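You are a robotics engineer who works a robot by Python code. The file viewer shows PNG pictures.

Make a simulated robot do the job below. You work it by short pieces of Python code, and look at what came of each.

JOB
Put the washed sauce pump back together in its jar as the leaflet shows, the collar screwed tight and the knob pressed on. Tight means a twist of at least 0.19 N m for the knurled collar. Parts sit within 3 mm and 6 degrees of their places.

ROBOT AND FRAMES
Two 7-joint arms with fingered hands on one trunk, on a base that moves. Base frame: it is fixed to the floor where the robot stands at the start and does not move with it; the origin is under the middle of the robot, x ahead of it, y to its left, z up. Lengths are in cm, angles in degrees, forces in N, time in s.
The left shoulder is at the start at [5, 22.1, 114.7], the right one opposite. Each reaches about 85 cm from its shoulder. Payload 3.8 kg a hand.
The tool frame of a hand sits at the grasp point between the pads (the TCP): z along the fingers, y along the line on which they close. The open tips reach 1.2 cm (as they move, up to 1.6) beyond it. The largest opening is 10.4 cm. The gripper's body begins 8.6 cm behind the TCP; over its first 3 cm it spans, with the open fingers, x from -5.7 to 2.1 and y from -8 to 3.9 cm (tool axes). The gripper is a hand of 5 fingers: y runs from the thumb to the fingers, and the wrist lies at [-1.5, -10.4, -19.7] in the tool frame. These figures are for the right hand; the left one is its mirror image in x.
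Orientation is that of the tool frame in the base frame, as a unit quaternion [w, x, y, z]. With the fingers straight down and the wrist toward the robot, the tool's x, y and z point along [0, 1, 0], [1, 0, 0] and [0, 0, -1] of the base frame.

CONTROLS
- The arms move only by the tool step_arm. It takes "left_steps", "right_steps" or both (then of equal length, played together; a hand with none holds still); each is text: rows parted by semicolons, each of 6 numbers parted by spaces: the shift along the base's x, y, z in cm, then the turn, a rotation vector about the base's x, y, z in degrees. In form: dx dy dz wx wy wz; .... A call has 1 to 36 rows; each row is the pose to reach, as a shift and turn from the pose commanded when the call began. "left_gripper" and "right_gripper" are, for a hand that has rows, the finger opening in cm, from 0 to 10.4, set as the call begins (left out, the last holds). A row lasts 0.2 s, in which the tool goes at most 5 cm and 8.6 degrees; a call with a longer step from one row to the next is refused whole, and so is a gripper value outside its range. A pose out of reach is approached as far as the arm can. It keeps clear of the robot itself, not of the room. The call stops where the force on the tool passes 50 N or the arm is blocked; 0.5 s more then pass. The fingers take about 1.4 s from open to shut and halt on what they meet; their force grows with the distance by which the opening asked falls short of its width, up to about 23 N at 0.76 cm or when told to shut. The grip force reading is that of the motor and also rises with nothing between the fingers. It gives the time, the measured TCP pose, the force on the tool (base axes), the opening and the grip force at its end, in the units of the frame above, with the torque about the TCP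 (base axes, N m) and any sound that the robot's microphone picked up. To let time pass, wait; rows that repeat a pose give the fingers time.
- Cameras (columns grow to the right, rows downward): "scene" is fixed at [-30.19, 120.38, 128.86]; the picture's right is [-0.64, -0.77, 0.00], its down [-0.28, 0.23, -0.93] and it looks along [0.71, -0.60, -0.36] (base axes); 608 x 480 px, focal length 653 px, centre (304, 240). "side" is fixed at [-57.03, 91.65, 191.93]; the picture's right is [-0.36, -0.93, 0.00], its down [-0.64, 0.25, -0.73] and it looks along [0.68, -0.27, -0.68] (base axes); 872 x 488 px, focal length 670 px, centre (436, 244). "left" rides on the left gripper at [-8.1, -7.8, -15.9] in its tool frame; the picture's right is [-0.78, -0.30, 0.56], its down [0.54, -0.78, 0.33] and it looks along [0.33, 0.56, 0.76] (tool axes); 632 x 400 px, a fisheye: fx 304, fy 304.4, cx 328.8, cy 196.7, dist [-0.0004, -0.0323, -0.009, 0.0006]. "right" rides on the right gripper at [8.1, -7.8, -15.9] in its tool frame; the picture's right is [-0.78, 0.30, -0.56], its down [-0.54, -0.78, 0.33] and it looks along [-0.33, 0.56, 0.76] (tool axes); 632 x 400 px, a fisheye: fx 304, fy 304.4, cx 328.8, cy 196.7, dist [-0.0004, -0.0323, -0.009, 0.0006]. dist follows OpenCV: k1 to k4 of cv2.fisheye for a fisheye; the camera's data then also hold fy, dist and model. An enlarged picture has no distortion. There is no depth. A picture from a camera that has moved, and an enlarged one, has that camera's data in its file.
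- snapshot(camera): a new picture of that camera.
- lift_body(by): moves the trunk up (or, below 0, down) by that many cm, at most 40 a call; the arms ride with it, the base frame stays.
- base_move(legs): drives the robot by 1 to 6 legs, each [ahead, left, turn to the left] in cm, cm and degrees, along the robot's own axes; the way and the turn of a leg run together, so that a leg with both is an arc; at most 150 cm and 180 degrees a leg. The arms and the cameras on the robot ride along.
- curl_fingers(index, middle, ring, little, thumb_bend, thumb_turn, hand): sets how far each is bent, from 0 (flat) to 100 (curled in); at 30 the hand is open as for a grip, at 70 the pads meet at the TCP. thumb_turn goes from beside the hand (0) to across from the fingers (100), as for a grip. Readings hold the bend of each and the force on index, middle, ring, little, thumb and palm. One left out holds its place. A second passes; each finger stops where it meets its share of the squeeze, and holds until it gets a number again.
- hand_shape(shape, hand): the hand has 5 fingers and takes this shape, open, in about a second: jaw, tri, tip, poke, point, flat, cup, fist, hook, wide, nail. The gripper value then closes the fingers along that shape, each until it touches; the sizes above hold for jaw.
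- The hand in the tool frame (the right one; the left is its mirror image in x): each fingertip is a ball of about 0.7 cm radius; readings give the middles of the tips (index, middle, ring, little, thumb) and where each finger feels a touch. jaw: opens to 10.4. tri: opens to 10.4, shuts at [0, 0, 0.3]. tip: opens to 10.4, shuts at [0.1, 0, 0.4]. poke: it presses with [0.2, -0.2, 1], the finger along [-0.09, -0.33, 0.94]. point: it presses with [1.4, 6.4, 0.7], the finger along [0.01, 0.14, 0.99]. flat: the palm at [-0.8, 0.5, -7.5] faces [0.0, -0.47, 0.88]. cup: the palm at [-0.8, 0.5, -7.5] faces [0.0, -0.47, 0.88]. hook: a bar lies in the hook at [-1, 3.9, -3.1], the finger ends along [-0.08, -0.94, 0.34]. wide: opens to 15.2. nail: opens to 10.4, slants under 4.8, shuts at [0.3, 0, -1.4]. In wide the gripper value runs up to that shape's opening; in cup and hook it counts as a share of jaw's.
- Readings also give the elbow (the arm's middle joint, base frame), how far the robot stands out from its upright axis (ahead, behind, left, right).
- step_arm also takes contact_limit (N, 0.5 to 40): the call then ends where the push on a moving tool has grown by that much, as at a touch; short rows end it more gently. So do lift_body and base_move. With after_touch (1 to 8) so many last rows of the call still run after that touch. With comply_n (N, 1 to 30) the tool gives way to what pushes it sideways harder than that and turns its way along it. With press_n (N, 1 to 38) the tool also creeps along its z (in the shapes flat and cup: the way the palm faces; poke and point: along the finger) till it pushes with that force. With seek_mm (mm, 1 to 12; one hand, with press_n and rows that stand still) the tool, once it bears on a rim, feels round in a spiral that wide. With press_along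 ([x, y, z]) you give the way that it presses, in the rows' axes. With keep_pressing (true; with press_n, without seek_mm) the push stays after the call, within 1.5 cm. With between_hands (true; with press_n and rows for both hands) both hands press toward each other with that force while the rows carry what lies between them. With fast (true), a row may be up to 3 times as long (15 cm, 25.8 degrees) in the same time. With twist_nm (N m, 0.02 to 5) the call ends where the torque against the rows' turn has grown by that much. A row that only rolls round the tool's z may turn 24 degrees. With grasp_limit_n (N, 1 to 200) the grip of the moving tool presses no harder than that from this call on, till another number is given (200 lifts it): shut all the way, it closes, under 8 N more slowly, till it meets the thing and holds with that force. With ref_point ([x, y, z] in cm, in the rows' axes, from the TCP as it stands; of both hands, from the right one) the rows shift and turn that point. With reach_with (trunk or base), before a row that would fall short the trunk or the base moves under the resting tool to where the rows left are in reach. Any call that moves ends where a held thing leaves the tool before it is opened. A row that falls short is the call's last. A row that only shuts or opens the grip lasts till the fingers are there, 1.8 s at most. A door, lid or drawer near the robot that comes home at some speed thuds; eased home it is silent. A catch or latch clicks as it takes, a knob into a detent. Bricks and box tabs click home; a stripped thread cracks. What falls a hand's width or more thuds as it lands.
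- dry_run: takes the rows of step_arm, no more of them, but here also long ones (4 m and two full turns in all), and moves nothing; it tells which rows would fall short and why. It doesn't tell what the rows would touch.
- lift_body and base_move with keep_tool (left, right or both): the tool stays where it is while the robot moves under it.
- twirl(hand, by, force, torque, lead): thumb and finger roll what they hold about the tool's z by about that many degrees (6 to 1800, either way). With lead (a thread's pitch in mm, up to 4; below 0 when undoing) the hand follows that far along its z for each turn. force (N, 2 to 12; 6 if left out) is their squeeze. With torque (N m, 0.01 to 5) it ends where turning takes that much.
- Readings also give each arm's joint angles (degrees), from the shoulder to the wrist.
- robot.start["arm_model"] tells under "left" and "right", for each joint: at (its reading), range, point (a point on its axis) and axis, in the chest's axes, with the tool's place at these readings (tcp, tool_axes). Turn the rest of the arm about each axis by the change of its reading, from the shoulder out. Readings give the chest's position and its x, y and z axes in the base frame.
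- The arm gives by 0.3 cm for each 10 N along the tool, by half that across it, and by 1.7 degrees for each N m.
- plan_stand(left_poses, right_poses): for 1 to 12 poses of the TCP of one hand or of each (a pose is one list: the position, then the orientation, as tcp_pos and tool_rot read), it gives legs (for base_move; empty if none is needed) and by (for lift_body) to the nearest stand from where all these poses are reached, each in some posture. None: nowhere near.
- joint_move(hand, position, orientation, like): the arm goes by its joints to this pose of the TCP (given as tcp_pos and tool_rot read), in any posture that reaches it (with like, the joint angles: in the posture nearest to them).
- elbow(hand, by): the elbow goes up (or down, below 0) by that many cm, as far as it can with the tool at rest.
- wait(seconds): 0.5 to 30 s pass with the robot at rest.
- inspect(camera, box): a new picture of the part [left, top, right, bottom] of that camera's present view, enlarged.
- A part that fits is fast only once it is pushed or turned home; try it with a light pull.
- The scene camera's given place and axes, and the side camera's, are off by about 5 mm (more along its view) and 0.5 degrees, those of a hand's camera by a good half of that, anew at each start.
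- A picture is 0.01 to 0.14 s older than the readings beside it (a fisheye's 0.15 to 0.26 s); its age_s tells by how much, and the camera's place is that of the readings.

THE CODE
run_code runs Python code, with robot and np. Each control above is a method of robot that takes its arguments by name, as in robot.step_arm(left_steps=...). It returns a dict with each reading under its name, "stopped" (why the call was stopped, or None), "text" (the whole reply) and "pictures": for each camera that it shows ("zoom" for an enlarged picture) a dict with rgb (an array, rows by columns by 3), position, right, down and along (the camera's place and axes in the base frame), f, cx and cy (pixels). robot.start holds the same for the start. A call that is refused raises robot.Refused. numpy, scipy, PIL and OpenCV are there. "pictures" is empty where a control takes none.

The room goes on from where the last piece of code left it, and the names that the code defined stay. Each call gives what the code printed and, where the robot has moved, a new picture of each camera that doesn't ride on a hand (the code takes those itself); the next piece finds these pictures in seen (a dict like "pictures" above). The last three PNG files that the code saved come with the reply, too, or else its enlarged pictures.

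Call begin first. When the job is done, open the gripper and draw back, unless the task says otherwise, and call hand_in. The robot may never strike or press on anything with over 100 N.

Request:
begin()

```text
The code runs in /workdir/runs/start0.
time: 0.0
left_tcp_pos: [35.72, 40.01, 112.95]
left_tool_rot: [0.0, 0.707, 0.707, 0.0]
left_force: [0.3, -1.2, 0.0]
left_wrist_torque: [-0.01, 0.0, 0.0]
left_opening: 10.38
left_grasp_force: 0.2
left_shape: jaw
left_bend: [30.0, 30.0, 30.0, 30.0, 30.0, 97.0]
left_finger forces: [0.0, 0.0, 0.1, 0.1, 0.0, 0.1]
left_fingertips: [[-0.53, 5.79, 0.32], [1.09, 5.9, 0.43], [2.69, 6.04, -0.04], [4.3, 5.67, -1.94], [0.06, -5.89, 0.2]]
left_joint angles: [20.5, 65.1, 40.7, 126.8, 79.1, -114.1, 20.7]
left_elbow: [9.41, 49.57, 105.07]
right_tcp_pos: [42.88, 3.54, 112.12]
right_tool_rot: [0.0, 0.707, 0.708, 0.0]
right_force: [-0.6, -0.3, 0.4]
right_wrist_torque: [-0.04, -0.01, 0.0]
right_opening: 10.37
right_grasp_force: 0.0
right_shape: jaw
right_bend: [30.0, 30.0, 30.0, 30.0, 30.0, 97.0]
right_finger forces: [0.0, 0.0, 0.1, 0.0, 0.0, 0.0]
right_fingertips: [[0.75, 5.8, 0.24], [-1.06, 5.94, 0.33], [-2.84, 5.88, -0.06], [-4.32, 5.73, -1.91], [0.03, -5.94, 0.18]]
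right_joint angles: [108.0, 18.8, -69.5, 110.3, -111.2, 108.3, -96.6]
right_elbow: [33.11, -28.81, 120.29]
trunk travel left (down, up): [-22.5, 23.1]
robot x, y, heading: [-0.3, 0.04, -0.2]
stands out: [50.5, 31.6, 56.6, 34.8]
chest position: [1.16, -0.11, 115.22]
chest axes: [[0.99, 0.0, -0.141], [0.0, 1.0, -0.0001], [0.141, 0.0001, 0.99]]
at 0 s; pictures: scene, side
```

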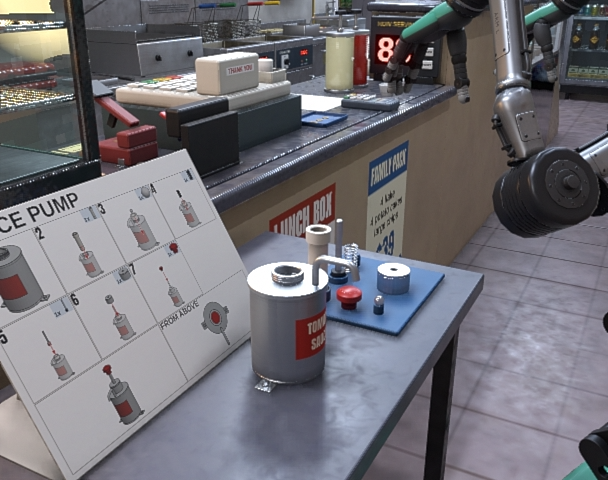

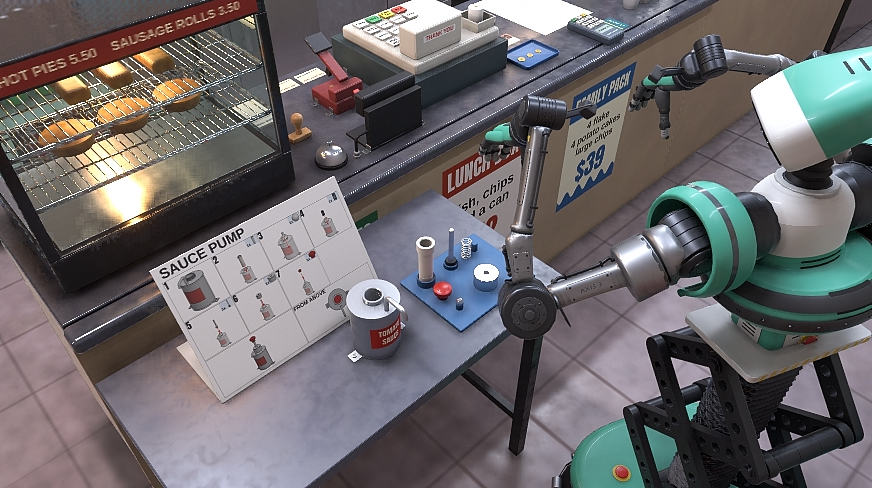

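```python
from PIL import Image
import cv2, json
def save(p,name):
    Image.fromarray(p['rgb'] if isinstance(p,dict) else p).save(name)
print(robot.start.keys())
r=robot.inspect(camera='side',box=[140,170,390,410]); save(r['pictures']['zoom'],'a.png'); print(r['text'], r['pictures']['zoom']['rgb'].shape)
r=robot.inspect(camera='scene',box=[0,140,260,480]); save(r['pictures']['zoom'],'b.png')
r=robot.inspect(camera='scene',box=[230,200,460,400]); save(r['pictures']['zoom'],'c.png')
```

```text
dict_keys(['stopped', 'text', 'time', 'left_tcp_pos', 'left_tool_rot', 'left_force', 'left_wrist_torque', 'left_opening', 'left_grasp_force', 'left_shape', 'left_bend', 'left_finger forces', 'left_fingertips', 'left_joint angles', 'left_elbow', 'right_tcp_pos', 'right_tool_rot', 'right_force', 'right_wrist_torque', 'right_opening', 'right_grasp_force', 'right_shape', 'right_bend', 'right_finger forces', 'right_fingertips', 'right_joint angles', 'right_elbow', 'trunk travel left (down, up)', 'robot x, y, heading', 'stands out', 'chest position', 'chest axes', 'pictures', 'arm_model'])
2.03 times; it has an f, cx and cy of its own (488, 872, 3)
at 0 s; pictures: a.png, b.png, c.png
```

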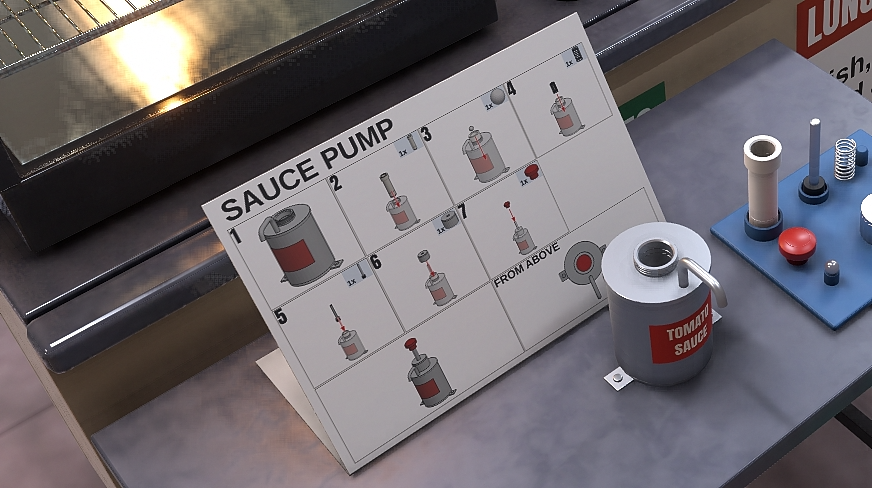

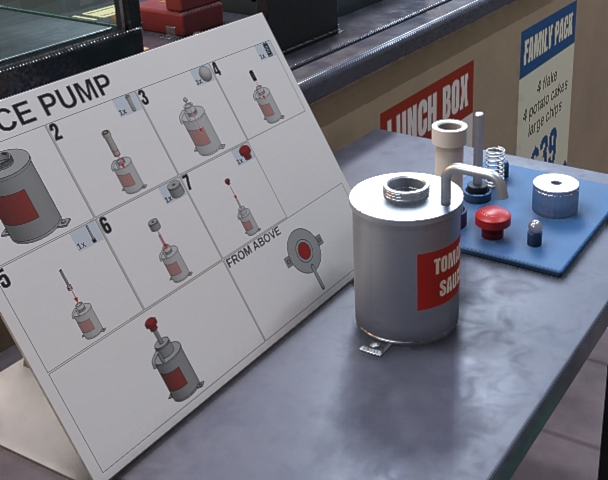

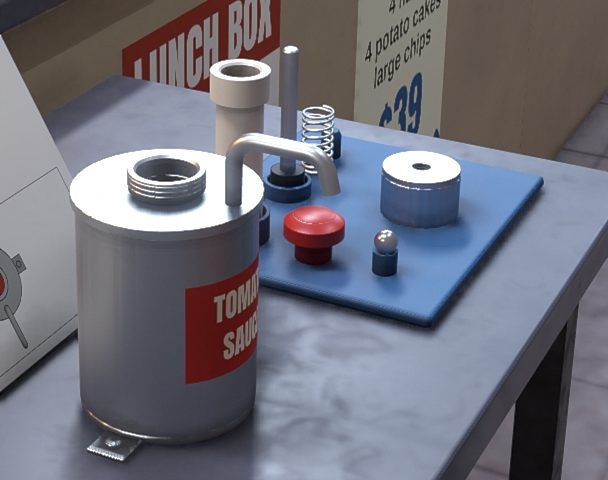

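```python
def zoom(cam,box,name=None):
    r=robot.inspect(camera=cam,box=box); p=r['pictures']['zoom']
    if name: save(p,name)
    return p
a=zoom('scene',[20,185,120,285]);b=zoom('scene',[95,170,195,270]);c=zoom('scene',[140,150,240,250]);
d=zoom('scene',[0,290,110,400]);e=zoom('scene',[70,255,170,355]);f=zoom('scene',[120,230,220,330]);
save(np.hstack([a['rgb'],b['rgb'],c['rgb']]),'a.png');save(np.hstack([d['rgb'],e['rgb'],f['rgb']]),'b.png')
zoom('scene',[60,290,250,440],'c.png')
print({k:v for k,v in a.items() if k!='rgb'})
print(robot.start['arm_model'])
```

```text
{'position': array([-30.19, 120.38, 128.86]), 'right': array([-0.6438, -0.7652,  0.    ]), 'down': array([-0.2787,  0.2344, -0.9313]), 'along': array([ 0.7127, -0.5996, -0.3642]), 'f': 3136.5, 'cx': 1427.2, 'cy': 264.0, 'age_s': 0.037}
{'left': {'at': [20.52, 65.06, 40.72, 126.75, 79.08, -114.07, 20.68], 'range': [[-66.0, 170.0], [-23.0, 147.0], [-147.0, 147.0], [2.0, 144.0], [-164.0, 164.0], [-115.0, 115.0], [-172.0, 172.0]], 'point': [[3.97, 15.19, 0.02], [3.97, 22.1, 0.03], [5.27, 30.04, -3.43], [9.78, 49.39, -9.08], [14.31, 48.64, 0.81], [21.31, 41.46, 20.73], [25.21, 41.45, 16.85]], 'axis': [[0.0, -1.0, -0.0001], [0.9365, 0.0, 0.3508], [-0.1479, -0.9068, 0.3947], [0.852, -0.3195, -0.4148], [-0.314, 0.3223, -0.8931], [-0.2501, -0.9355, -0.2497], [-0.7083, 0.0009, 0.7059]], 'slides': [False, False, False, False, False, False, False], 'tcp': [34.43, 39.94, 2.67], 'tool_axes': [[0.0008, 1.0, -0.0005], [0.99, -0.0007, 0.1408], [0.1408, -0.0006, -0.99]]}, 'right': {'at': [108.02, 18.8, -69.45, 110.32, -111.17, 108.3, -96.6], 'range': [[-66.0, 170.0], [-23.0, 147.0], [-147.0, 147.0], [2.0, 144.0], [-164.0, 164.0], [-115.0, 115.0], [-172.0, 172.0]], 'point': [[3.97, -15.22, 0.02], [3.97, -22.12, 0.02],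 [11.86, -24.95, 2.59], [30.79, -28.91, 9.84], [31.94, -19.0, 14.23], [28.69, 2.04, 20.89], [32.59, 2.04, 17.01]], 'axis': [[0.0, -1.0, -0.0001], [0.3095, 0.0001, -0.9509], [0.9002, -0.3222, 0.293], [-0.3973, -0.3324, 0.8554], [-0.1455, 0.9431, 0.2989], [-0.7014, 0.1147, -0.7035], [0.7082, 0.0001, -0.706]], 'slides': [False, False, False, False, False, False, False], 'tcp': [41.81, 3.54, 2.83], 'tool_axes': [[-0.0002, 1.0, -0.0001], [0.9901, 0.0002, 0.1407], [0.1407, -0.0001, -0.9901]]}}
at 0 s; pictures: a.png, b.png, c.png
```

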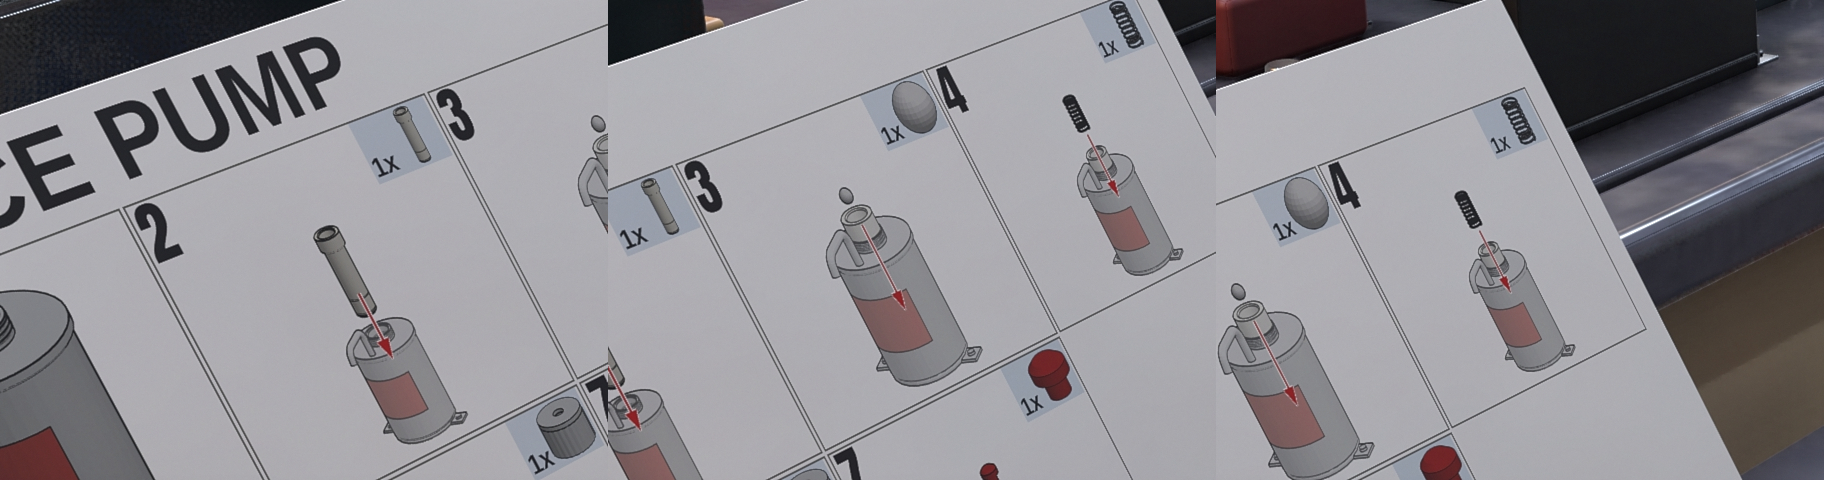

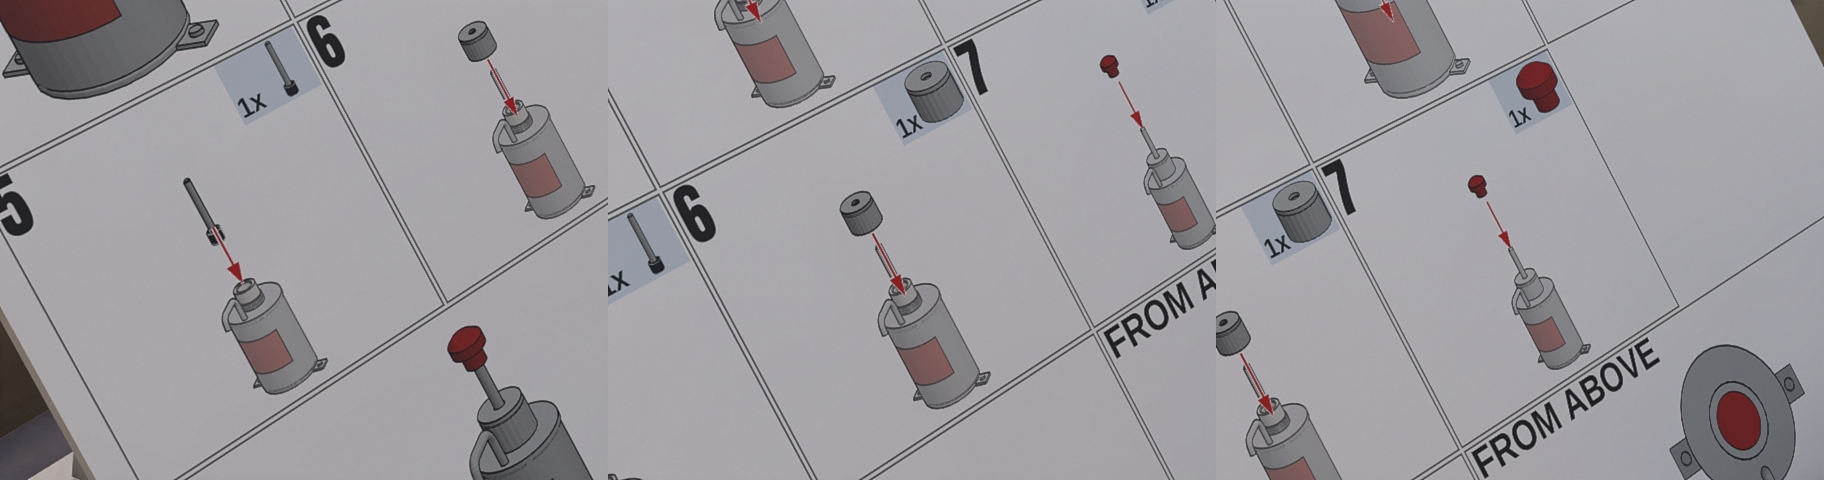

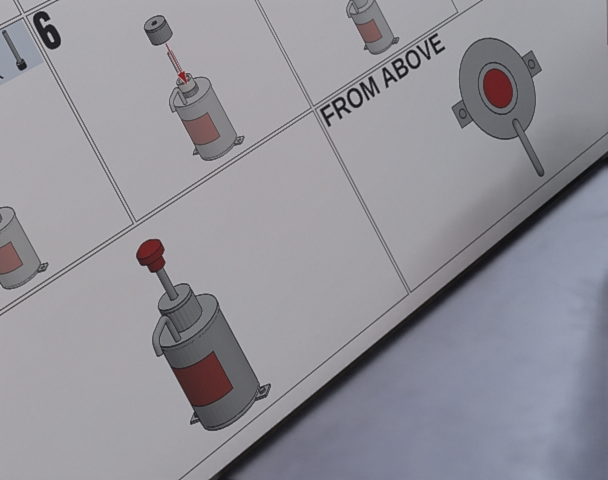

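```python
S1=zoom('scene',[295,210,415,320],'a.png'); D1=zoom('side',[400,225,520,320],'b.png'); 
D2=zoom('side',[330,270,430,370],'c.png')
for p in (S1,D1,D2): print({k:v for k,v in p.items() if k!='rgb'})
```

```text
{'position': array([-30.19, 120.38, 128.86]), 'right': array([-0.6438, -0.7652,  0.    ]), 'down': array([-0.2787,  0.2344, -0.9313]), 'along': array([ 0.7127, -0.5996, -0.3642]), 'f': 2851.4, 'cx': 81.5, 'cy': 130.9, 'age_s': 0.037}
{'position': array([-57.03,  91.65, 191.93]), 'right': array([-0.3649, -0.9311,  0.    ]), 'down': array([-0.6363,  0.2494, -0.73  ]), 'along': array([ 0.6797, -0.2664, -0.6835]), 'f': 3443.7, 'cx': 312.7, 'cy': 97.6, 'age_s': 0.096}
{'position': array([-57.03,  91.65, 191.93]), 'right': array([-0.3649, -0.9311,  0.    ]), 'down': array([-0.6363,  0.2494, -0.73  ]), 'along': array([ 0.6797, -0.2664, -0.6835]), 'f': 3271.5, 'cx': 709.3, 'cy': -126.9, 'age_s': 0.096}
at 0 s; pictures: a.png, b.png, c.png
```

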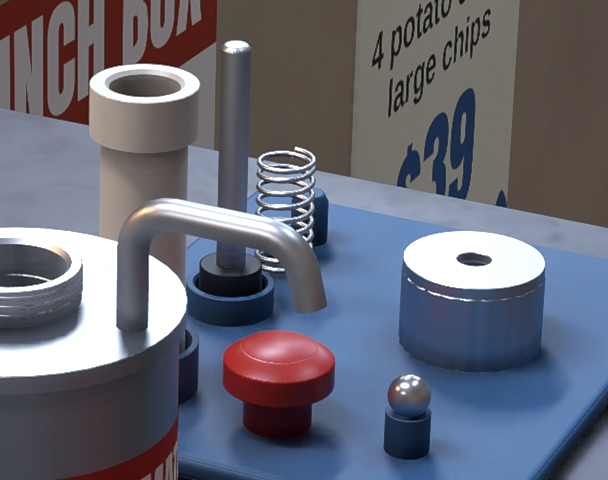

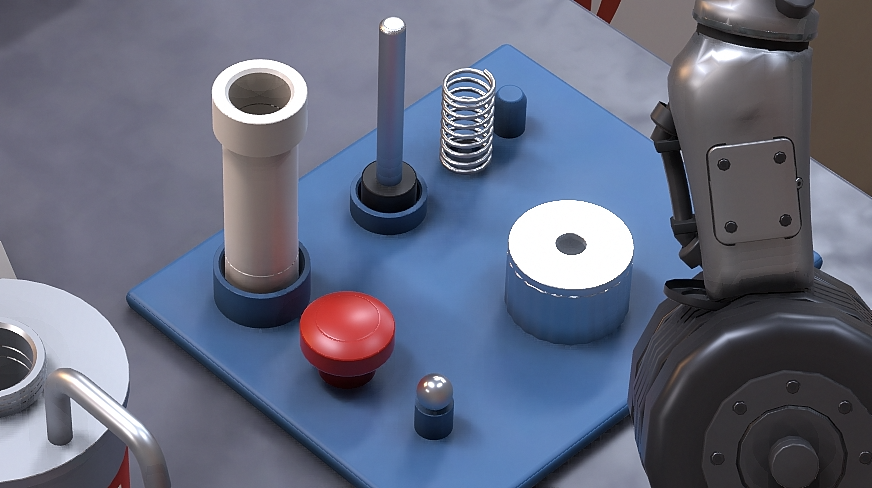

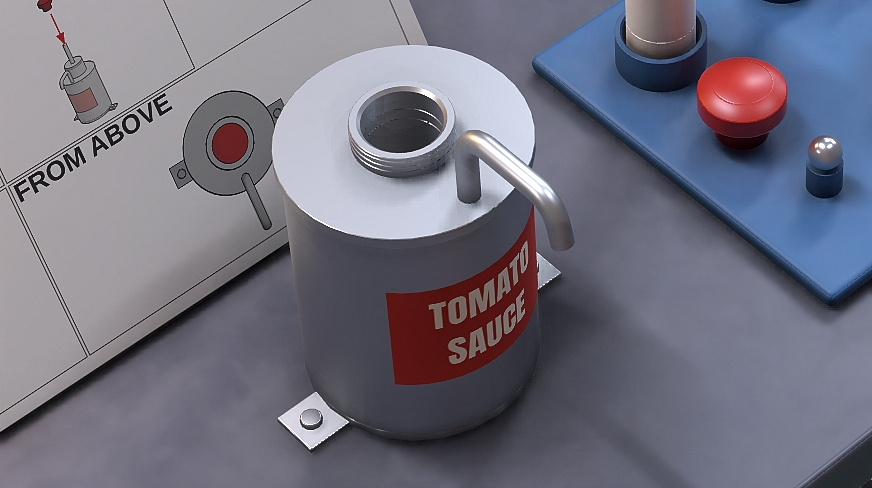

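```python
def ray(p,u,v):
    if p.get('model') and 'fish' in str(p.get('model')):
        K=np.array([[p['f'],0,p['cx']],[0,p['fy'],p['cy']],[0,0,1.]])
        xy=cv2.fisheye.undistortPoints(np.array([[[u,v]]],float),K,np.array(p['dist'],float))[0,0]
        x,y=xy
    else:
        x=(u-p['cx'])/p['f'];y=(v-p['cy'])/p.get('fy',p['f'])
    d=x*np.array(p['right'])+y*np.array(p['down'])+np.array(p['along'])
    return np.array(p['position'],float),d/np.linalg.norm(d)
def tri(*obs):
    A=np.zeros((3,3));b=np.zeros(3);R=[]
    for p,u,v in obs:
        o,d=ray(p,u,v);M=np.eye(3)-np.outer(d,d);A+=M;b+=M@o;R.append((o,M))
    x=np.linalg.solve(A,b)
    return x.round(2),[round(float(np.linalg.norm(M@(x-o))),2) for o,M in R]
def proj(p,X):
    X=np.atleast_2d(np.array(X,float))-np.array(p['position'])
    c=np.stack([X@p['right'],X@p['down'],X@p['along']],1)
    if p.get('model') and 'fish' in str(p.get('model')):
        r=np.hypot(c[:,0],c[:,1]);th=np.arctan2(r,c[:,2]);k=p['dist']
        td=th*(1+k[0]*th**2+k[1]*th**4+k[2]*th**6+k[3]*th**8)
        return np.stack([p['f']*td*c[:,0]/r+p['cx'],p['fy']*td*c[:,1]/r+p['cy']],1)
    return np.stack([p['f']*c[:,0]/c[:,2]+p['cx'],p.get('fy',p['f'])*c[:,1]/c[:,2]+p['cy']],1)
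def onz(p,u,v,z):
    o,d=ray(p,u,v);return o+d*(z-o[2])/d[2]
print('barrel top',tri((S1,144.5,82),(D1,259.5,92)))
print('rod top',tri((S1,236,45),(D1,392,23)))
print('spring top',tri((S1,286,160),(D1,468,85)))
print('collar top',tri((S1,474,260),(D1,571,243)))
print('knob top',tri((S1,279,350),(D1,348,318)))
print('ball',tri((S1,409,396),(D1,434,391)))
S2=zoom('scene',[235,240,345,340],'a.png')
r=robot.snapshot(camera='left');L=r['pictures']['left'];save(L,'b.png');print({k:v for k,v in L.items() if k!='rgb'})
r=robot.snapshot(camera='right');R=r['pictures']['right'];save(R,'c.png')
```

```text
barrel top (array([43.85, 54.75, 91.97]), [0.27, 0.27])
rod top (array([46.87, 47.34, 90.92]), [0.22, 0.22])
spring top (array([48.44, 42.83, 84.36]), [0.25, 0.25])
collar top (array([38.65, 41.98, 82.92]), [0.19, 0.19])
knob top (array([38.56, 52.68, 82.32]), [0.2, 0.2])
ball (array([33.9 , 50.53, 81.52]), [0.19, 0.19])
{'position': array([ 27.75,  31.79, 128.96]), 'right': array([-0.2978, -0.7763, -0.5556]), 'down': array([-0.7764,  0.5356, -0.332 ]), 'along': array([ 0.5554,  0.3325, -0.7623]), 'f': 304.0, 'cx': 328.8, 'cy': 196.7, 'fy': 304.4, 'dist': array([-0.0004, -0.0323, -0.009 ,  0.0006]), 'model': 'fisheye', 'age_s': 0.182}
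at 0 s; pictures: a.png, b.png, c.png
```

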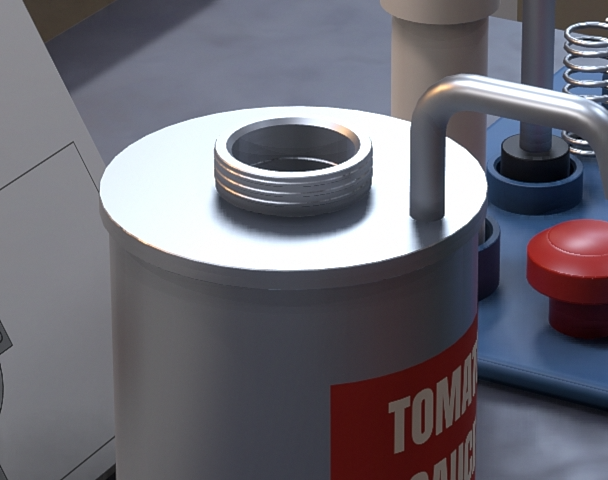

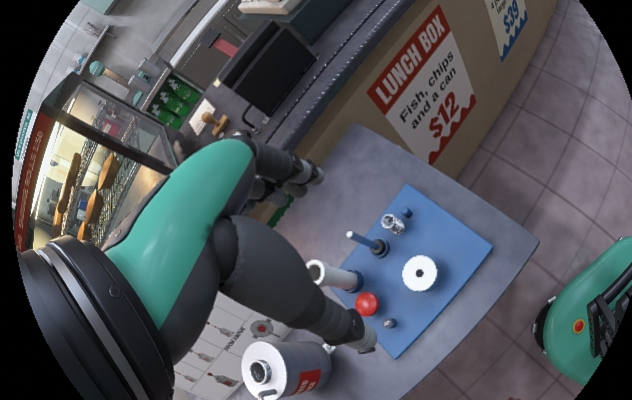

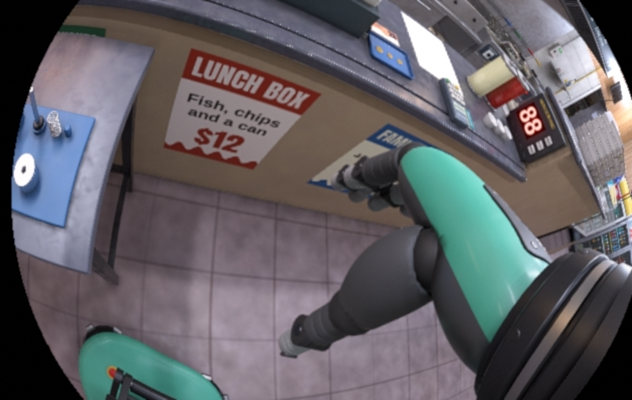

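```python
print('neck top',tri((S2,293.5,145),(D2,401,119)))
print('lid center',tri((S2,294,188),(D2,403,142)))
print('spout foot',tri((S2,427,214),(D2,469,197)))
print('spout tip',tri((S1,311,305),(D2,563,243)))
sc=robot.start['pictures']['scene'];sd=robot.start['pictures']['side']
print('mat corner near',tri((sc,392,333),(sd,460,331)))
print('table corner',tri((sc,484,273),(sd,565,272)))
print('table corner far',tri((sc,268,233),(sd,432,191)))
print('leaflet top right',tri((sc,186,149),(sd,333,176)))
z=77.5
for n,(u,v) in dict(tfl=(350,480),tc=(484,273),tfar=(268,233),leafBL=(75,478),leafBR=(248,338)).items(): print(n,onz(sc,u,v,z).round(1))
for n,(u,v) in dict(tfl=(320,485),tc=(432,191),tl=(97,383),leafBL=(222,402)).items(): print(n,onz(sd,u,v,z).round(1))
L1=zoom('left',[295,175,495,365],'a.png'); L2=zoom('left',[225,320,345,400],'b.png')
print({k:v for k,v in L1.items() if k!='rgb'})
```

```text
neck top (array([32.43, 70.31, 93.04]), [0.2, 0.2])
lid center (array([32.37, 70.35, 91.75]), [0.22, 0.22])
spout foot (array([28.45, 68.78, 91.86]), [0.24, 0.24])
spout tip (array([23.19, 66.52, 93.75]), [0.2, 0.2])
mat corner near (array([28.54, 52.79, 78.59]), [0.44, 0.44])
table corner (array([34.31, 22.77, 78.87]), [0.78, 0.78])
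table corner far (array([76.02, 40.9 , 78.53]), [0.29, 0.29])
leaflet top right (array([ 57.05,  70.57, 105.19]), [0.14, 0.14])
tfl [10.9 79.1 77.5]
tc [34.9 20.6 77.5]
tfar [78.7 39.2 77.5]
leafBL [ 30.9 102.4  77.5]
leafBR [43.8 69.5 77.5]
tfl [ 5.2 89.8 77.5]
tc [76.9 40.3 77.5]
tl [ 43.3 126.8  77.5]
leafBL [ 29.4 103.6  77.5]
{'position': array([ 27.75,  31.79, 128.96]), 'right': array([-0.2978, -0.7763, -0.5556]), 'down': array([-0.7764,  0.5356, -0.332 ]), 'along': array([ 0.5554,  0.3325, -0.7623]), 'f': 758.3, 'cx': 94.7, 'cy': 74.4, 'age_s': 0.182}
at 0 s; pictures: a.png, b.png
```

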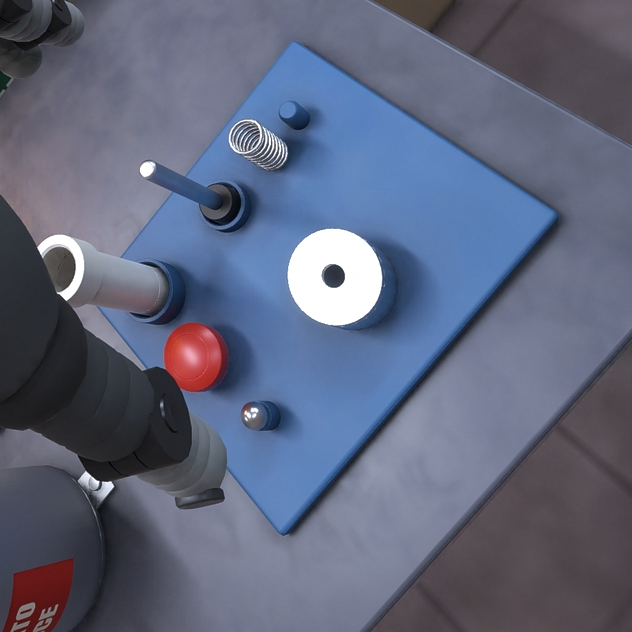

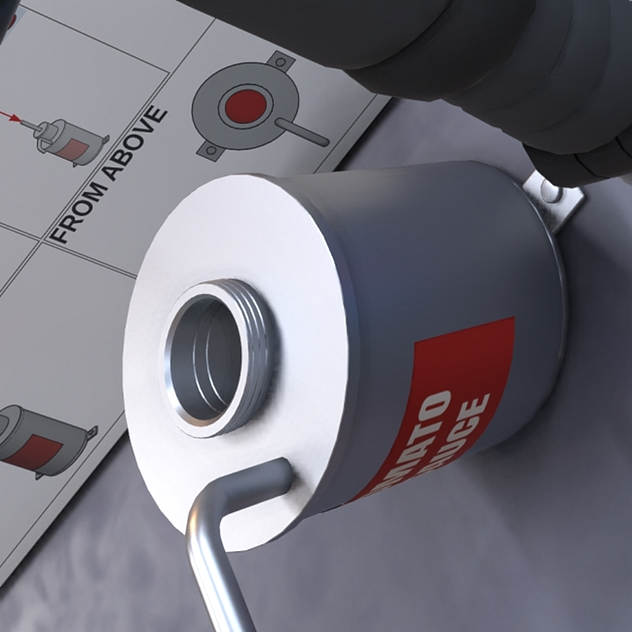

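```python
from scipy.spatial.transform import Rotation as Rot
ST={'r':robot.start}
def q2R(q): return Rot.from_quat([q[1],q[2],q[3],q[0]])
def R2q(R): q=R.as_quat(); return [q[3],q[0],q[1],q[2]]
def Rdown(yaw):  # tool y at azimuth yaw, z down
    return Rot.from_euler('z',yaw,degrees=True)*Rot.from_matrix(np.array([[0,1,0],[1,0,0],[0,0,-1.]]).T)
def pose(p,yaw): return list(map(float,p))+[float(x) for x in R2q(Rdown(yaw))]
def fmt(rows): return '; '.join(' '.join('%.3f'%x for x in r) for r in rows)
jar=np.array([32.4,70.3,94.5])
print(robot.plan_stand(left_poses=[pose(jar,70),pose(jar,113),pose(jar,155),pose(jar+[0,0,15],113),pose(jar+[0,0,15],60)])['text'])
print(robot.plan_stand(left_poses=[pose(jar,70),pose(jar,140),pose(jar+[0,0,15],60),pose([43.85,54.75,91],60),pose([48.4,42.8,83],60),pose([33.9,50.5,81.5],60),pose([38.6,42,82],60)])['text'])
p0=np.array(robot.start['left_tcp_pos'])
rows=[list(jar+[0,0,18]-p0)+[0,0,60],list(jar-p0)+[0,0,70],list(jar-p0)+[0,0,113],list(jar-p0)+[0,0,155]]
print(robot.dry_run(left_steps=fmt(rows))['text'])
print(onz(sd,556,482,15),onz(sd,600,428,25),onz(L,535,330,15))
```

```text
legs: [[0.0, 7.5, 0.0]]
by: 0.0
legs: [[0.0, 7.5, 0.0]]
by: 0.0
every row is in reach
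left fingertips at the last pose, as now bent (base frame): [[27.3, 73.2, 94.3], [26.4, 71.7, 94.2], [25.6, 70.2, 94.6], [25.3, 68.8, 96.5], [37.6, 67.7, 94.4]]
[15.88661115 26.98528652 15.        ] [21.49894765 11.24556251 25.        ] [14.7169978  27.36773418 15.        ]
at 0 s; pictures: scene, side
```

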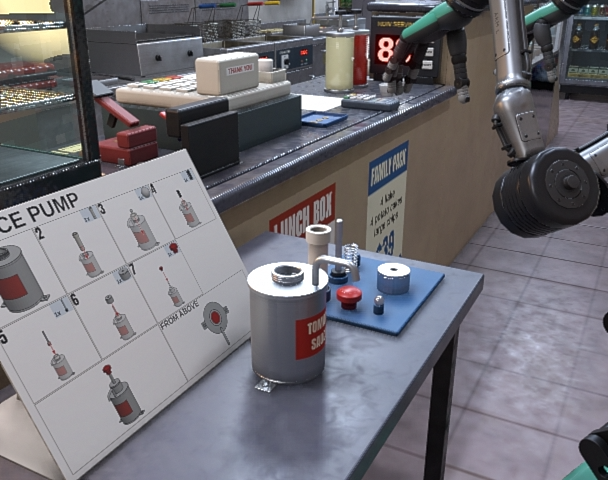

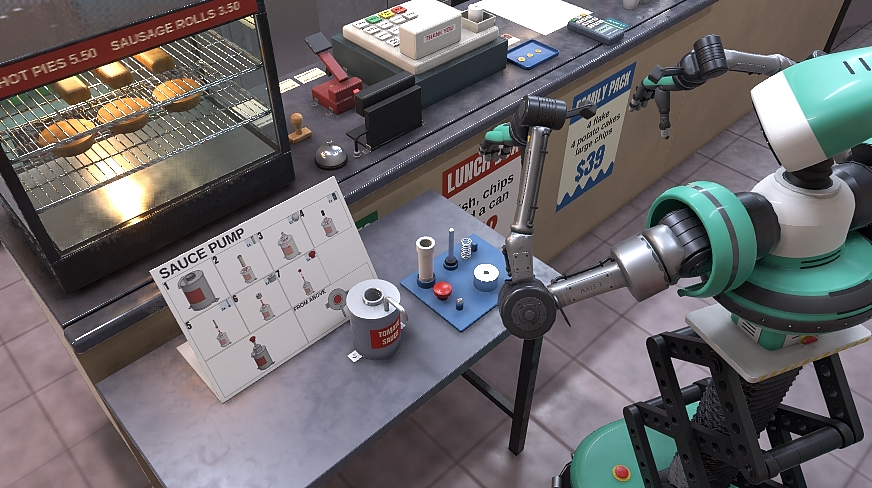

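```python
def show(r,keys=('stopped','time','left_tcp_pos','left_tool_rot','left_force','left_wrist_torque','left_opening','left_grasp_force','left_finger forces','left_joint angles')):
    ST['r']=r
    print(' | '.join('%s=%s'%(k.replace('left_',''),np.round(r[k],3).tolist() if not isinstance(r[k],(str,type(None))) else r[k]) for k in keys if k in r))
r=robot.lift_body(by=10);show(r)
r=robot.base_move(legs=[[0,10,0]],contact_limit=15);print(r['text']);ST['r']=r
```

```text
stopped=None | time=1.9 | tcp_pos=[35.63, 39.95, 122.86] | tool_rot=[-0.001, 0.708, 0.707, -0.003] | force=[0.7, -0.4, -0.2] | wrist_torque=[-0.01, -0.01, 0.02] | opening=10.38 | grasp_force=0.1 | finger forces=[0.0, 0.1, 0.0, 0.0, 0.0, 0.1] | joint angles=[21.7, 63.7, 31.2, 123.8, 74.4, -112.6, 19.5]
time: 4.6
left_tcp_pos: [35.65, 49.92, 122.97]
left_tool_rot: [-0.001, 0.708, 0.707, -0.003]
left_force: [0.3, -0.4, -0.6]
left_wrist_torque: [0.0, -0.02, -0.01]
left_opening: 10.38
left_grasp_force: 0.0
left_shape: jaw
left_bend: [30.0, 30.0, 30.0, 30.0, 30.0, 97.0]
left_finger forces: [0.1, 0.0, 0.1, 0.1, 0.0, 0.0]
left_fingertips: [[-0.53, 5.79, 0.32], [1.09, 5.9, 0.43], [2.69, 6.04, -0.04], [4.3, 5.67, -1.94], [0.06, -5.89, 0.2]]
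left_joint angles: [21.8, 63.8, 31.2, 123.7, 74.5, -112.7, 19.5]
left_elbow: [8.6, 58.55, 115.26]
right_tcp_pos: [42.93, 13.5, 122.11]
right_tool_rot: [0.0, 0.707, 0.708, -0.002]
right_force: [0.8, -0.6, 0.2]
right_wrist_torque: [0.0, 0.03, 0.02]
right_opening: 10.37
right_grasp_force: 0.0
right_shape: jaw
right_bend: [30.0, 30.0, 30.0, 30.0, 30.0, 97.0]
right_finger forces: [0.1, 0.0, 0.0, 0.1, 0.0, 0.1]
right_fingertips: [[0.75, 5.8, 0.24], [-1.06, 5.94, 0.33], [-2.84, 5.88, -0.06], [-4.32, 5.73, -1.91], [0.03, -5.94, 0.18]]
right_joint angles: [109.8, 20.8, -78.7, 106.3, -106.7, 98.8, -97.8]
right_elbow: [29.26, -20.1, 134.32]
trunk travel left (down, up): [-32.6, 13.0]
robot x, y, heading: [-0.19, 9.95, -0.0]
stands out: [50.5, 31.6, 56.2, 35.6]
chest position: [-1.62, 9.86, 125.61]
chest axes: [[0.9989, -0.0002, -0.0463], [0.0002, 1.0, 0.0002], [0.0463, -0.0002, 0.9989]]
at 5 s; pictures: scene, side
```

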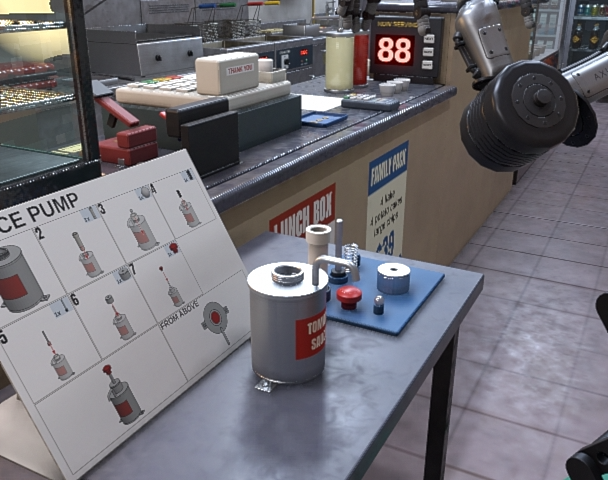

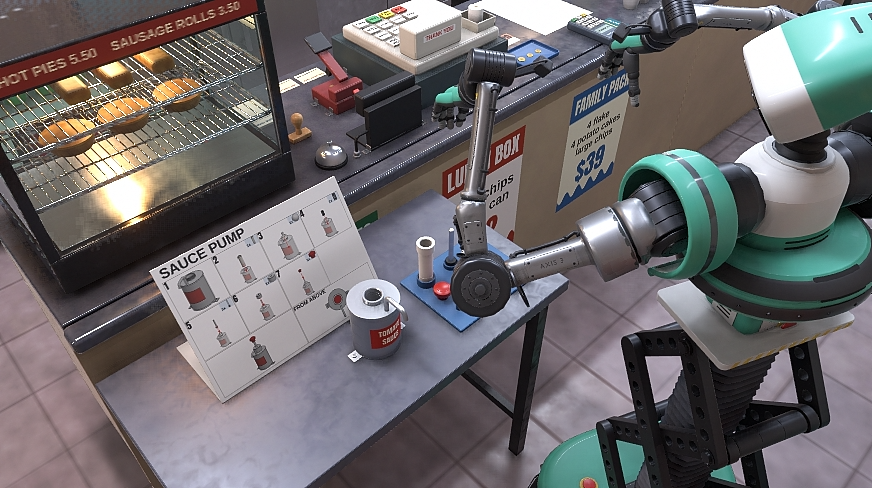

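```python
def cur():
    r=ST['r'];return np.array(r['left_tcp_pos'],float),q2R(r['left_tool_rot'])
def yawof(R): y=R.as_matrix()[:,1];return np.degrees(np.arctan2(y[1],y[0]))
def rel(d=(0,0,0),w=(0,0,0),step=3.0,astep=7.0,hold=0,quiet=False,**kw):
    d=np.array(d,float);w=np.array(w,float)
    n=max(1,int(np.ceil(np.linalg.norm(d)/step)),int(np.ceil(np.linalg.norm(w)/astep)))
    rows=[list(d*(i+1)/n)+list(w*(i+1)/n) for i in range(n)]
    rows+= [rows[-1]]*hold
    r=robot.step_arm(left_steps=fmt(rows),**kw);ST['r']=r
    if not quiet: show(r)
    return r
def goto(p,yaw=None,R=None,**kw):
    p0,R0=cur()
    if R is None: R=Rdown(yaw) if yaw is not None else None
    w=(R*R0.inv()).as_rotvec(degrees=True) if R is not None else np.zeros(3)
    return rel(np.array(p,float)-p0,w,**kw)
def snap(name=None):
    r=robot.snapshot(camera='left');p=r['pictures']['left']
    if name: save(p,name)
    return p
r=goto([36,52,106],30)
print(r['pictures'].keys())
for sh in ['tri','tip','nail']:
    r=robot.hand_shape(shape=sh,hand='left');print(sh,r['left_opening'],r['left_fingertips'],r['left_bend'])
    for g in (6,4,2):
        r=rel(left_gripper=g,quiet=True);print(g,r['left_opening'],r['left_fingertips'],r['left_bend'])
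    snap({'tri':'a','tip':'b','nail':'c'}[sh]+'.png')
```

```text
stopped=None | time=6.3 | tcp_pos=[35.98, 51.94, 105.98] | tool_rot=[0.002, 0.499, 0.867, -0.001] | force=[-0.2, -0.4, -0.5] | wrist_torque=[-0.01, -0.02, 0.02] | opening=10.38 | grasp_force=0.0 | finger forces=[0.0, 0.0, 0.0, 0.0, 0.0, 0.0] | joint angles=[-15.9, 51.0, 36.1, 136.5, 41.6, -97.5, 41.6]
dict_keys([])
tri 10.21 [[-0.9, 5.79, 0.29], [0.83, 5.89, 0.35], [2.48, -0.71, -5.35], [3.6, -0.94, -5.76], [0.06, -5.89, 0.2]] [31.0, 30.0, 93.0, 93.0, 30.0, 97.0]
6 5.83 [[-0.85, 3.46, 0.42], [0.94, 3.74, 0.42], [2.53, -0.68, -5.56], [3.59, -0.8, -6.21], [-0.02, -3.61, 0.32]] [48.0, 47.0, 95.0, 96.0, 48.0, 99.0]
4 3.94 [[-0.93, 2.72, 0.32], [0.9, 2.75, 0.42], [2.53, -0.68, -5.56], [3.59, -0.8, -6.21], [-0.06, -2.83, 0.3]] [55.0, 55.0, 95.0, 96.0, 55.0, 100.0]
2 2.02 [[-0.85, 1.69, 0.39], [0.91, 1.78, 0.39], [2.53, -0.68, -5.56], [3.59, -0.8, -6.21], [-0.04, -1.76, 0.24]] [63.0, 63.0, 95.0, 96.0, 62.0, 100.0]
tip 9.45 [[-0.1, 5.43, 0.43], [0.87, -0.45, -4.5], [2.53, -0.68, -5.56], [3.59, -0.8, -6.21], [0.08, -5.93, 0.2]] [33.0, 92.0, 95.0, 96.0, 34.0, 98.0]
6 6.0 [[0.05, 3.71, 0.44], [0.88, -0.41, -4.7], [2.51, -0.74, -5.45], [3.59, -0.8, -6.21], [0.02, -3.78, 0.26]] [46.0, 93.0, 95.0, 96.0, 48.0, 100.0]
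4 3.74 [[0.07, 2.51, 0.34], [0.85, -0.36, -4.79], [2.51, -0.74, -5.45], [3.61, -0.88, -6.25], [0.03, -2.62, 0.31]] [56.0, 93.0, 95.0, 96.0, 56.0, 100.0]
2 1.91 [[-0.01, 1.51, 0.43], [0.9, -0.44, -4.73], [2.53, -0.68, -5.6], [3.59, -0.82, -6.2], [0.0, -1.69, 0.21]] [63.0, 93.0, 95.0, 96.0, 62.0, 100.0]
nail 10.22 [[-0.02, 5.71, 0.3], [0.9, -0.44, -4.73], [2.53, -0.68, -5.6], [3.59, -0.82, -6.2], [0.0, -5.93, 0.17]] [31.0, 93.0, 95.0, 96.0, 30.0, 97.0]
6 5.95 [[-0.01, 3.74, -0.52], [0.9, -0.44, -4.73], [2.51, -0.65, -5.5], [3.72, -0.83, -6.22], [0.02, -3.81, -0.59]] [51.0, 93.0, 95.0, 96.0, 38.0, 100.0]
4 4.05 [[-0.07, 2.62, -1.36], [0.9, -0.44, -4.73], [2.51, -0.65, -5.5], [3.67, -0.83, -6.1], [-0.18, -2.81, -1.54]] [65.0, 93.0, 95.0, 96.0, 43.0, 100.0]
2 1.96 [[-0.3, 1.71, -1.4], [0.9, -0.44, -4.73], [2.51, -0.65, -5.5], [3.57, -0.78, -6.1], [-0.26, -1.77, -1.51]] [72.0, 93.0, 95.0, 96.0, 50.0, 100.0]
at 22 s; pictures: scene, side, a.png, b.png, c.png
```

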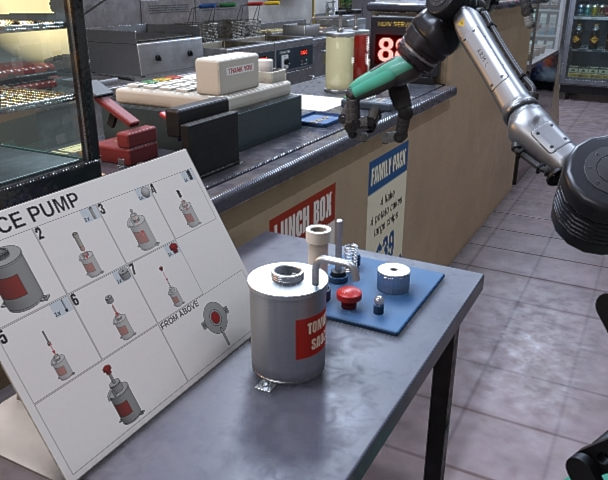

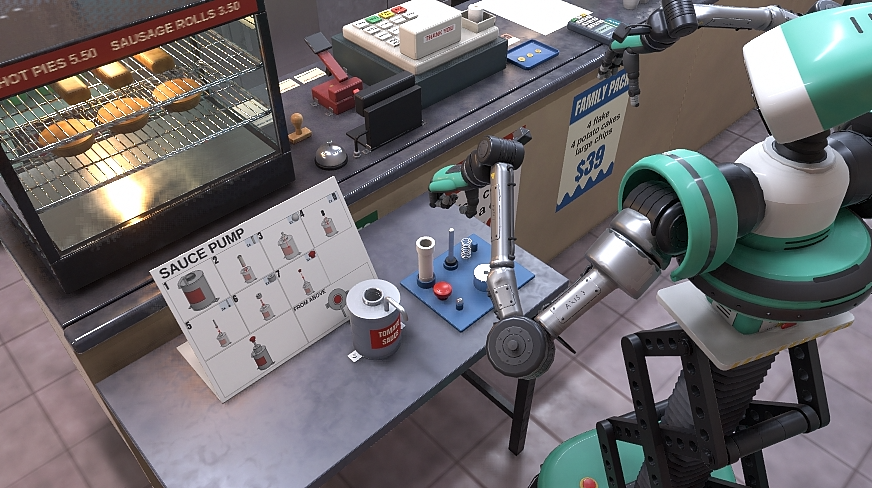

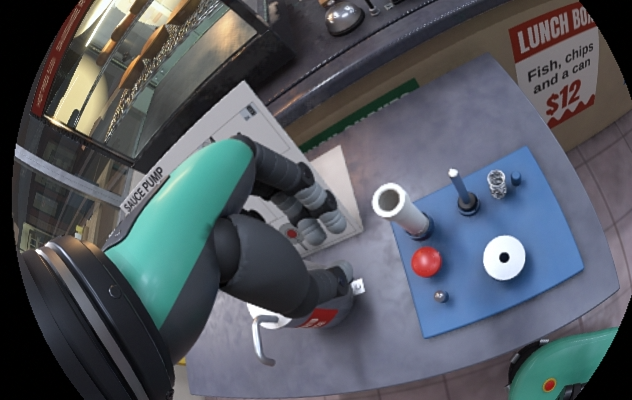

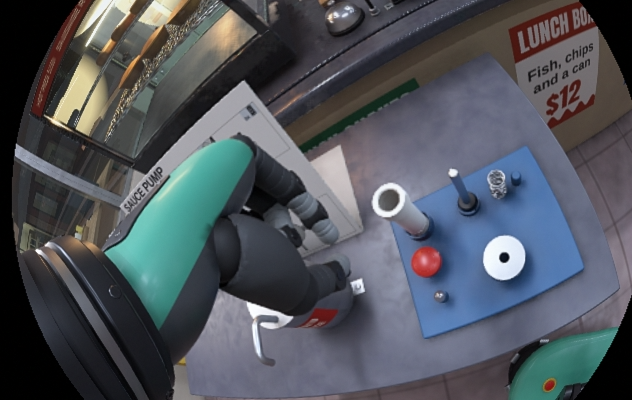

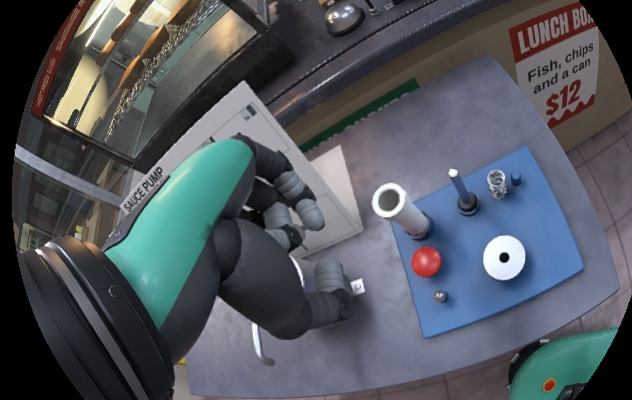

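```python
r=robot.hand_shape(shape='tri',hand='left');ST['r']=r
P0=dict(barrel=[43.85,54.75,91.97],rod=[46.87,47.34,90.92],spring=[48.44,42.83,84.36],collar=[38.65,41.98,82.92],knob=[38.56,52.68,82.32],ball=[33.9,50.53,81.52],neck=[32.43,70.31,93.04])
FULL={'scene':sc,'side':sd}
def zat(cam,X,half_cm=3.5,full=None):
    p=FULL[cam] if cam in FULL else (full or snap())
    X=np.array(X,float);uv=proj(p,X)[0];dist=np.linalg.norm(X-p['position'])
    h=max(half_cm/dist*p['f'],8)
    H,W=p['rgb'].shape[:2]
    box=[max(0,uv[0]-h),max(0,uv[1]-h),min(W,uv[0]+h),min(H,uv[1]+h)]
    z=robot.inspect(camera=cam,box=[int(round(b)) for b in box])['pictures']['zoom']
    z['cam']=cam;z['tcp'],z['R']=cur()
    return z
def sheet(ims,cols,size=None):
    ims=[i['rgb'] if isinstance(i,dict) else i for i in ims]
    if size: ims=[cv2.resize(i,(int(i.shape[1]*size/i.shape[0]),size),interpolation=cv2.INTER_AREA) for i in ims]
    h=max(i.shape[0] for i in ims);w=max(i.shape[1] for i in ims)
    rows=(len(ims)+cols-1)//cols;S=np.zeros((rows*h,cols*w,3),np.uint8)
    for k,i in enumerate(ims): S[k//cols*h:k//cols*h+i.shape[0],k%cols*w:k%cols*w+i.shape[1]]=i
    return S
V=[]
def survey(names):
    f=snap();d={'full':f}
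    for n in names:
        uv=proj(f,P0[n])[0]
        if 30<uv[0]<600 and 20<uv[1]<380:
            d[n]=zat('left',P0[n],3.5 if n!='neck' else 6,f)
    V.append(d);return d
rel(left_gripper=10.4,quiet=True)
survey(P0)
goto([42,48,101],10);survey(P0)
goto([36,52,102],70);survey(P0)
goto([34,62,106],115);survey(P0)
goto([33,72,105],60);survey(P0)
goto([31,70,105],10);survey(P0)
save(sheet([v['full'] for v in V],3),'a.png')
print([[ (k,x['rgb'].shape[:2],round(x['f'])) for k,x in v.items()] for v in V])
```

```text
stopped=None | time=24.2 | tcp_pos=[42.01, 47.98, 100.95] | tool_rot=[-0.005, 0.643, 0.766, 0.003] | force=[1.1, -0.6, 0.0] | wrist_torque=[-0.02, 0.03, -0.05] | opening=9.91 | grasp_force=0.0 | finger forces=[0.1, 0.0, 0.0, 0.0, 0.0, 0.0] | joint angles=[-10.2, 57.6, 18.9, 126.5, 45.8, -79.5, 30.8]
stopped=None | time=26.5 | tcp_pos=[35.8, 52.08, 101.92] | tool_rot=[0.002, 0.174, 0.985, 0.002] | force=[0.6, -0.1, 0.7] | wrist_torque=[0.02, 0.04, 0.0] | opening=9.91 | grasp_force=0.0 | finger forces=[0.0, 0.0, 0.1, 0.1, 0.0, 0.1] | joint angles=[-3.9, 58.5, 10.5, 132.4, 26.6, -115.3, 86.0]
stopped=None | time=28.5 | tcp_pos=[34.24, 62.02, 106.22] | tool_rot=[0.003, -0.217, 0.976, -0.002] | force=[-1.2, -0.2, -0.4] | wrist_torque=[0.01, 0.02, -0.03] | opening=9.91 | grasp_force=0.0 | finger forces=[0.0, 0.0, 0.0, 0.0, 0.1, 0.0] | joint angles=[-7.4, 93.2, 8.9, 111.2, 65.7, -113.7, 131.6]
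stopped=None | time=30.8 | tcp_pos=[32.95, 72.0, 104.97] | tool_rot=[-0.002, 0.26, 0.966, 0.003] | force=[0.8, -0.9, -0.2] | wrist_torque=[0.01, -0.01, 0.01] | opening=9.91 | grasp_force=0.1 | finger forces=[0.0, 0.0, 0.0, 0.1, 0.0, 0.0] | joint angles=[29.7, 124.2, -52.2, 112.0, 71.0, -46.2, 79.0]
stopped=None | time=32.9 | tcp_pos=[31.03, 69.98, 104.95] | tool_rot=[0.001, 0.642, 0.766, 0.001] | force=[-0.3, -0.3, -0.1] | wrist_torque=[-0.01, 0.02, -0.02] | opening=9.91 | grasp_force=0.0 | finger forces=[0.0, 0.0, 0.0, 0.0, 0.0, 0.0] | joint angles=[55.2, 125.0, -72.6, 107.2, 114.0, -34.0, -12.4]
[[('full', (400, 632), 304), ('barrel', (632, 632), 2358), ('rod', (632, 632), 2358), ('spring', (632, 632), 2358), ('collar', (632, 632), 2112), ('knob', (632, 632), 2358), ('ball', (632, 632), 2358), ('neck', (632, 632), 1820)], [('full', (400, 632), 304), ('barrel', (632, 632), 2358), ('rod', (632, 632), 2358), ('spring', (632, 632), 2358), ('collar', (632, 632), 2005), ('knob', (632, 632), 2358), ('ball', (632, 632), 2152)], [('full', (400, 632), 304), ('barrel', (632, 632), 2310), ('rod', (632, 632), 1619), ('spring', (632, 632), 1410), ('collar', (632, 632), 1654), ('knob', (632, 632), 2358), ('ball', (632, 632), 2358), ('neck', (632, 632), 1929)], [('full', (400, 632), 304), ('barrel', (632, 632), 1284), ('knob', (632, 632), 2046), ('ball', (632, 632), 2228), ('neck', (632, 632), 1672)], [('full', (400, 632), 304), ('knob', (632, 632), 909), ('ball', (632, 632), 407), ('neck', (632, 632), 1240)], [('full', (400, 632), 304), ('barrel', (632, 632), 1934), ('rod', (632, 632), 1475), ('spring', (632, 632), 1573), ('collar', (632, 632), 1180), ('knob', (632, 632), 2152), ('ball', (632, 632), 1757), ('neck', (632, 632), 1402)]]
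at 33 s; pictures: scene, side, a.png
```

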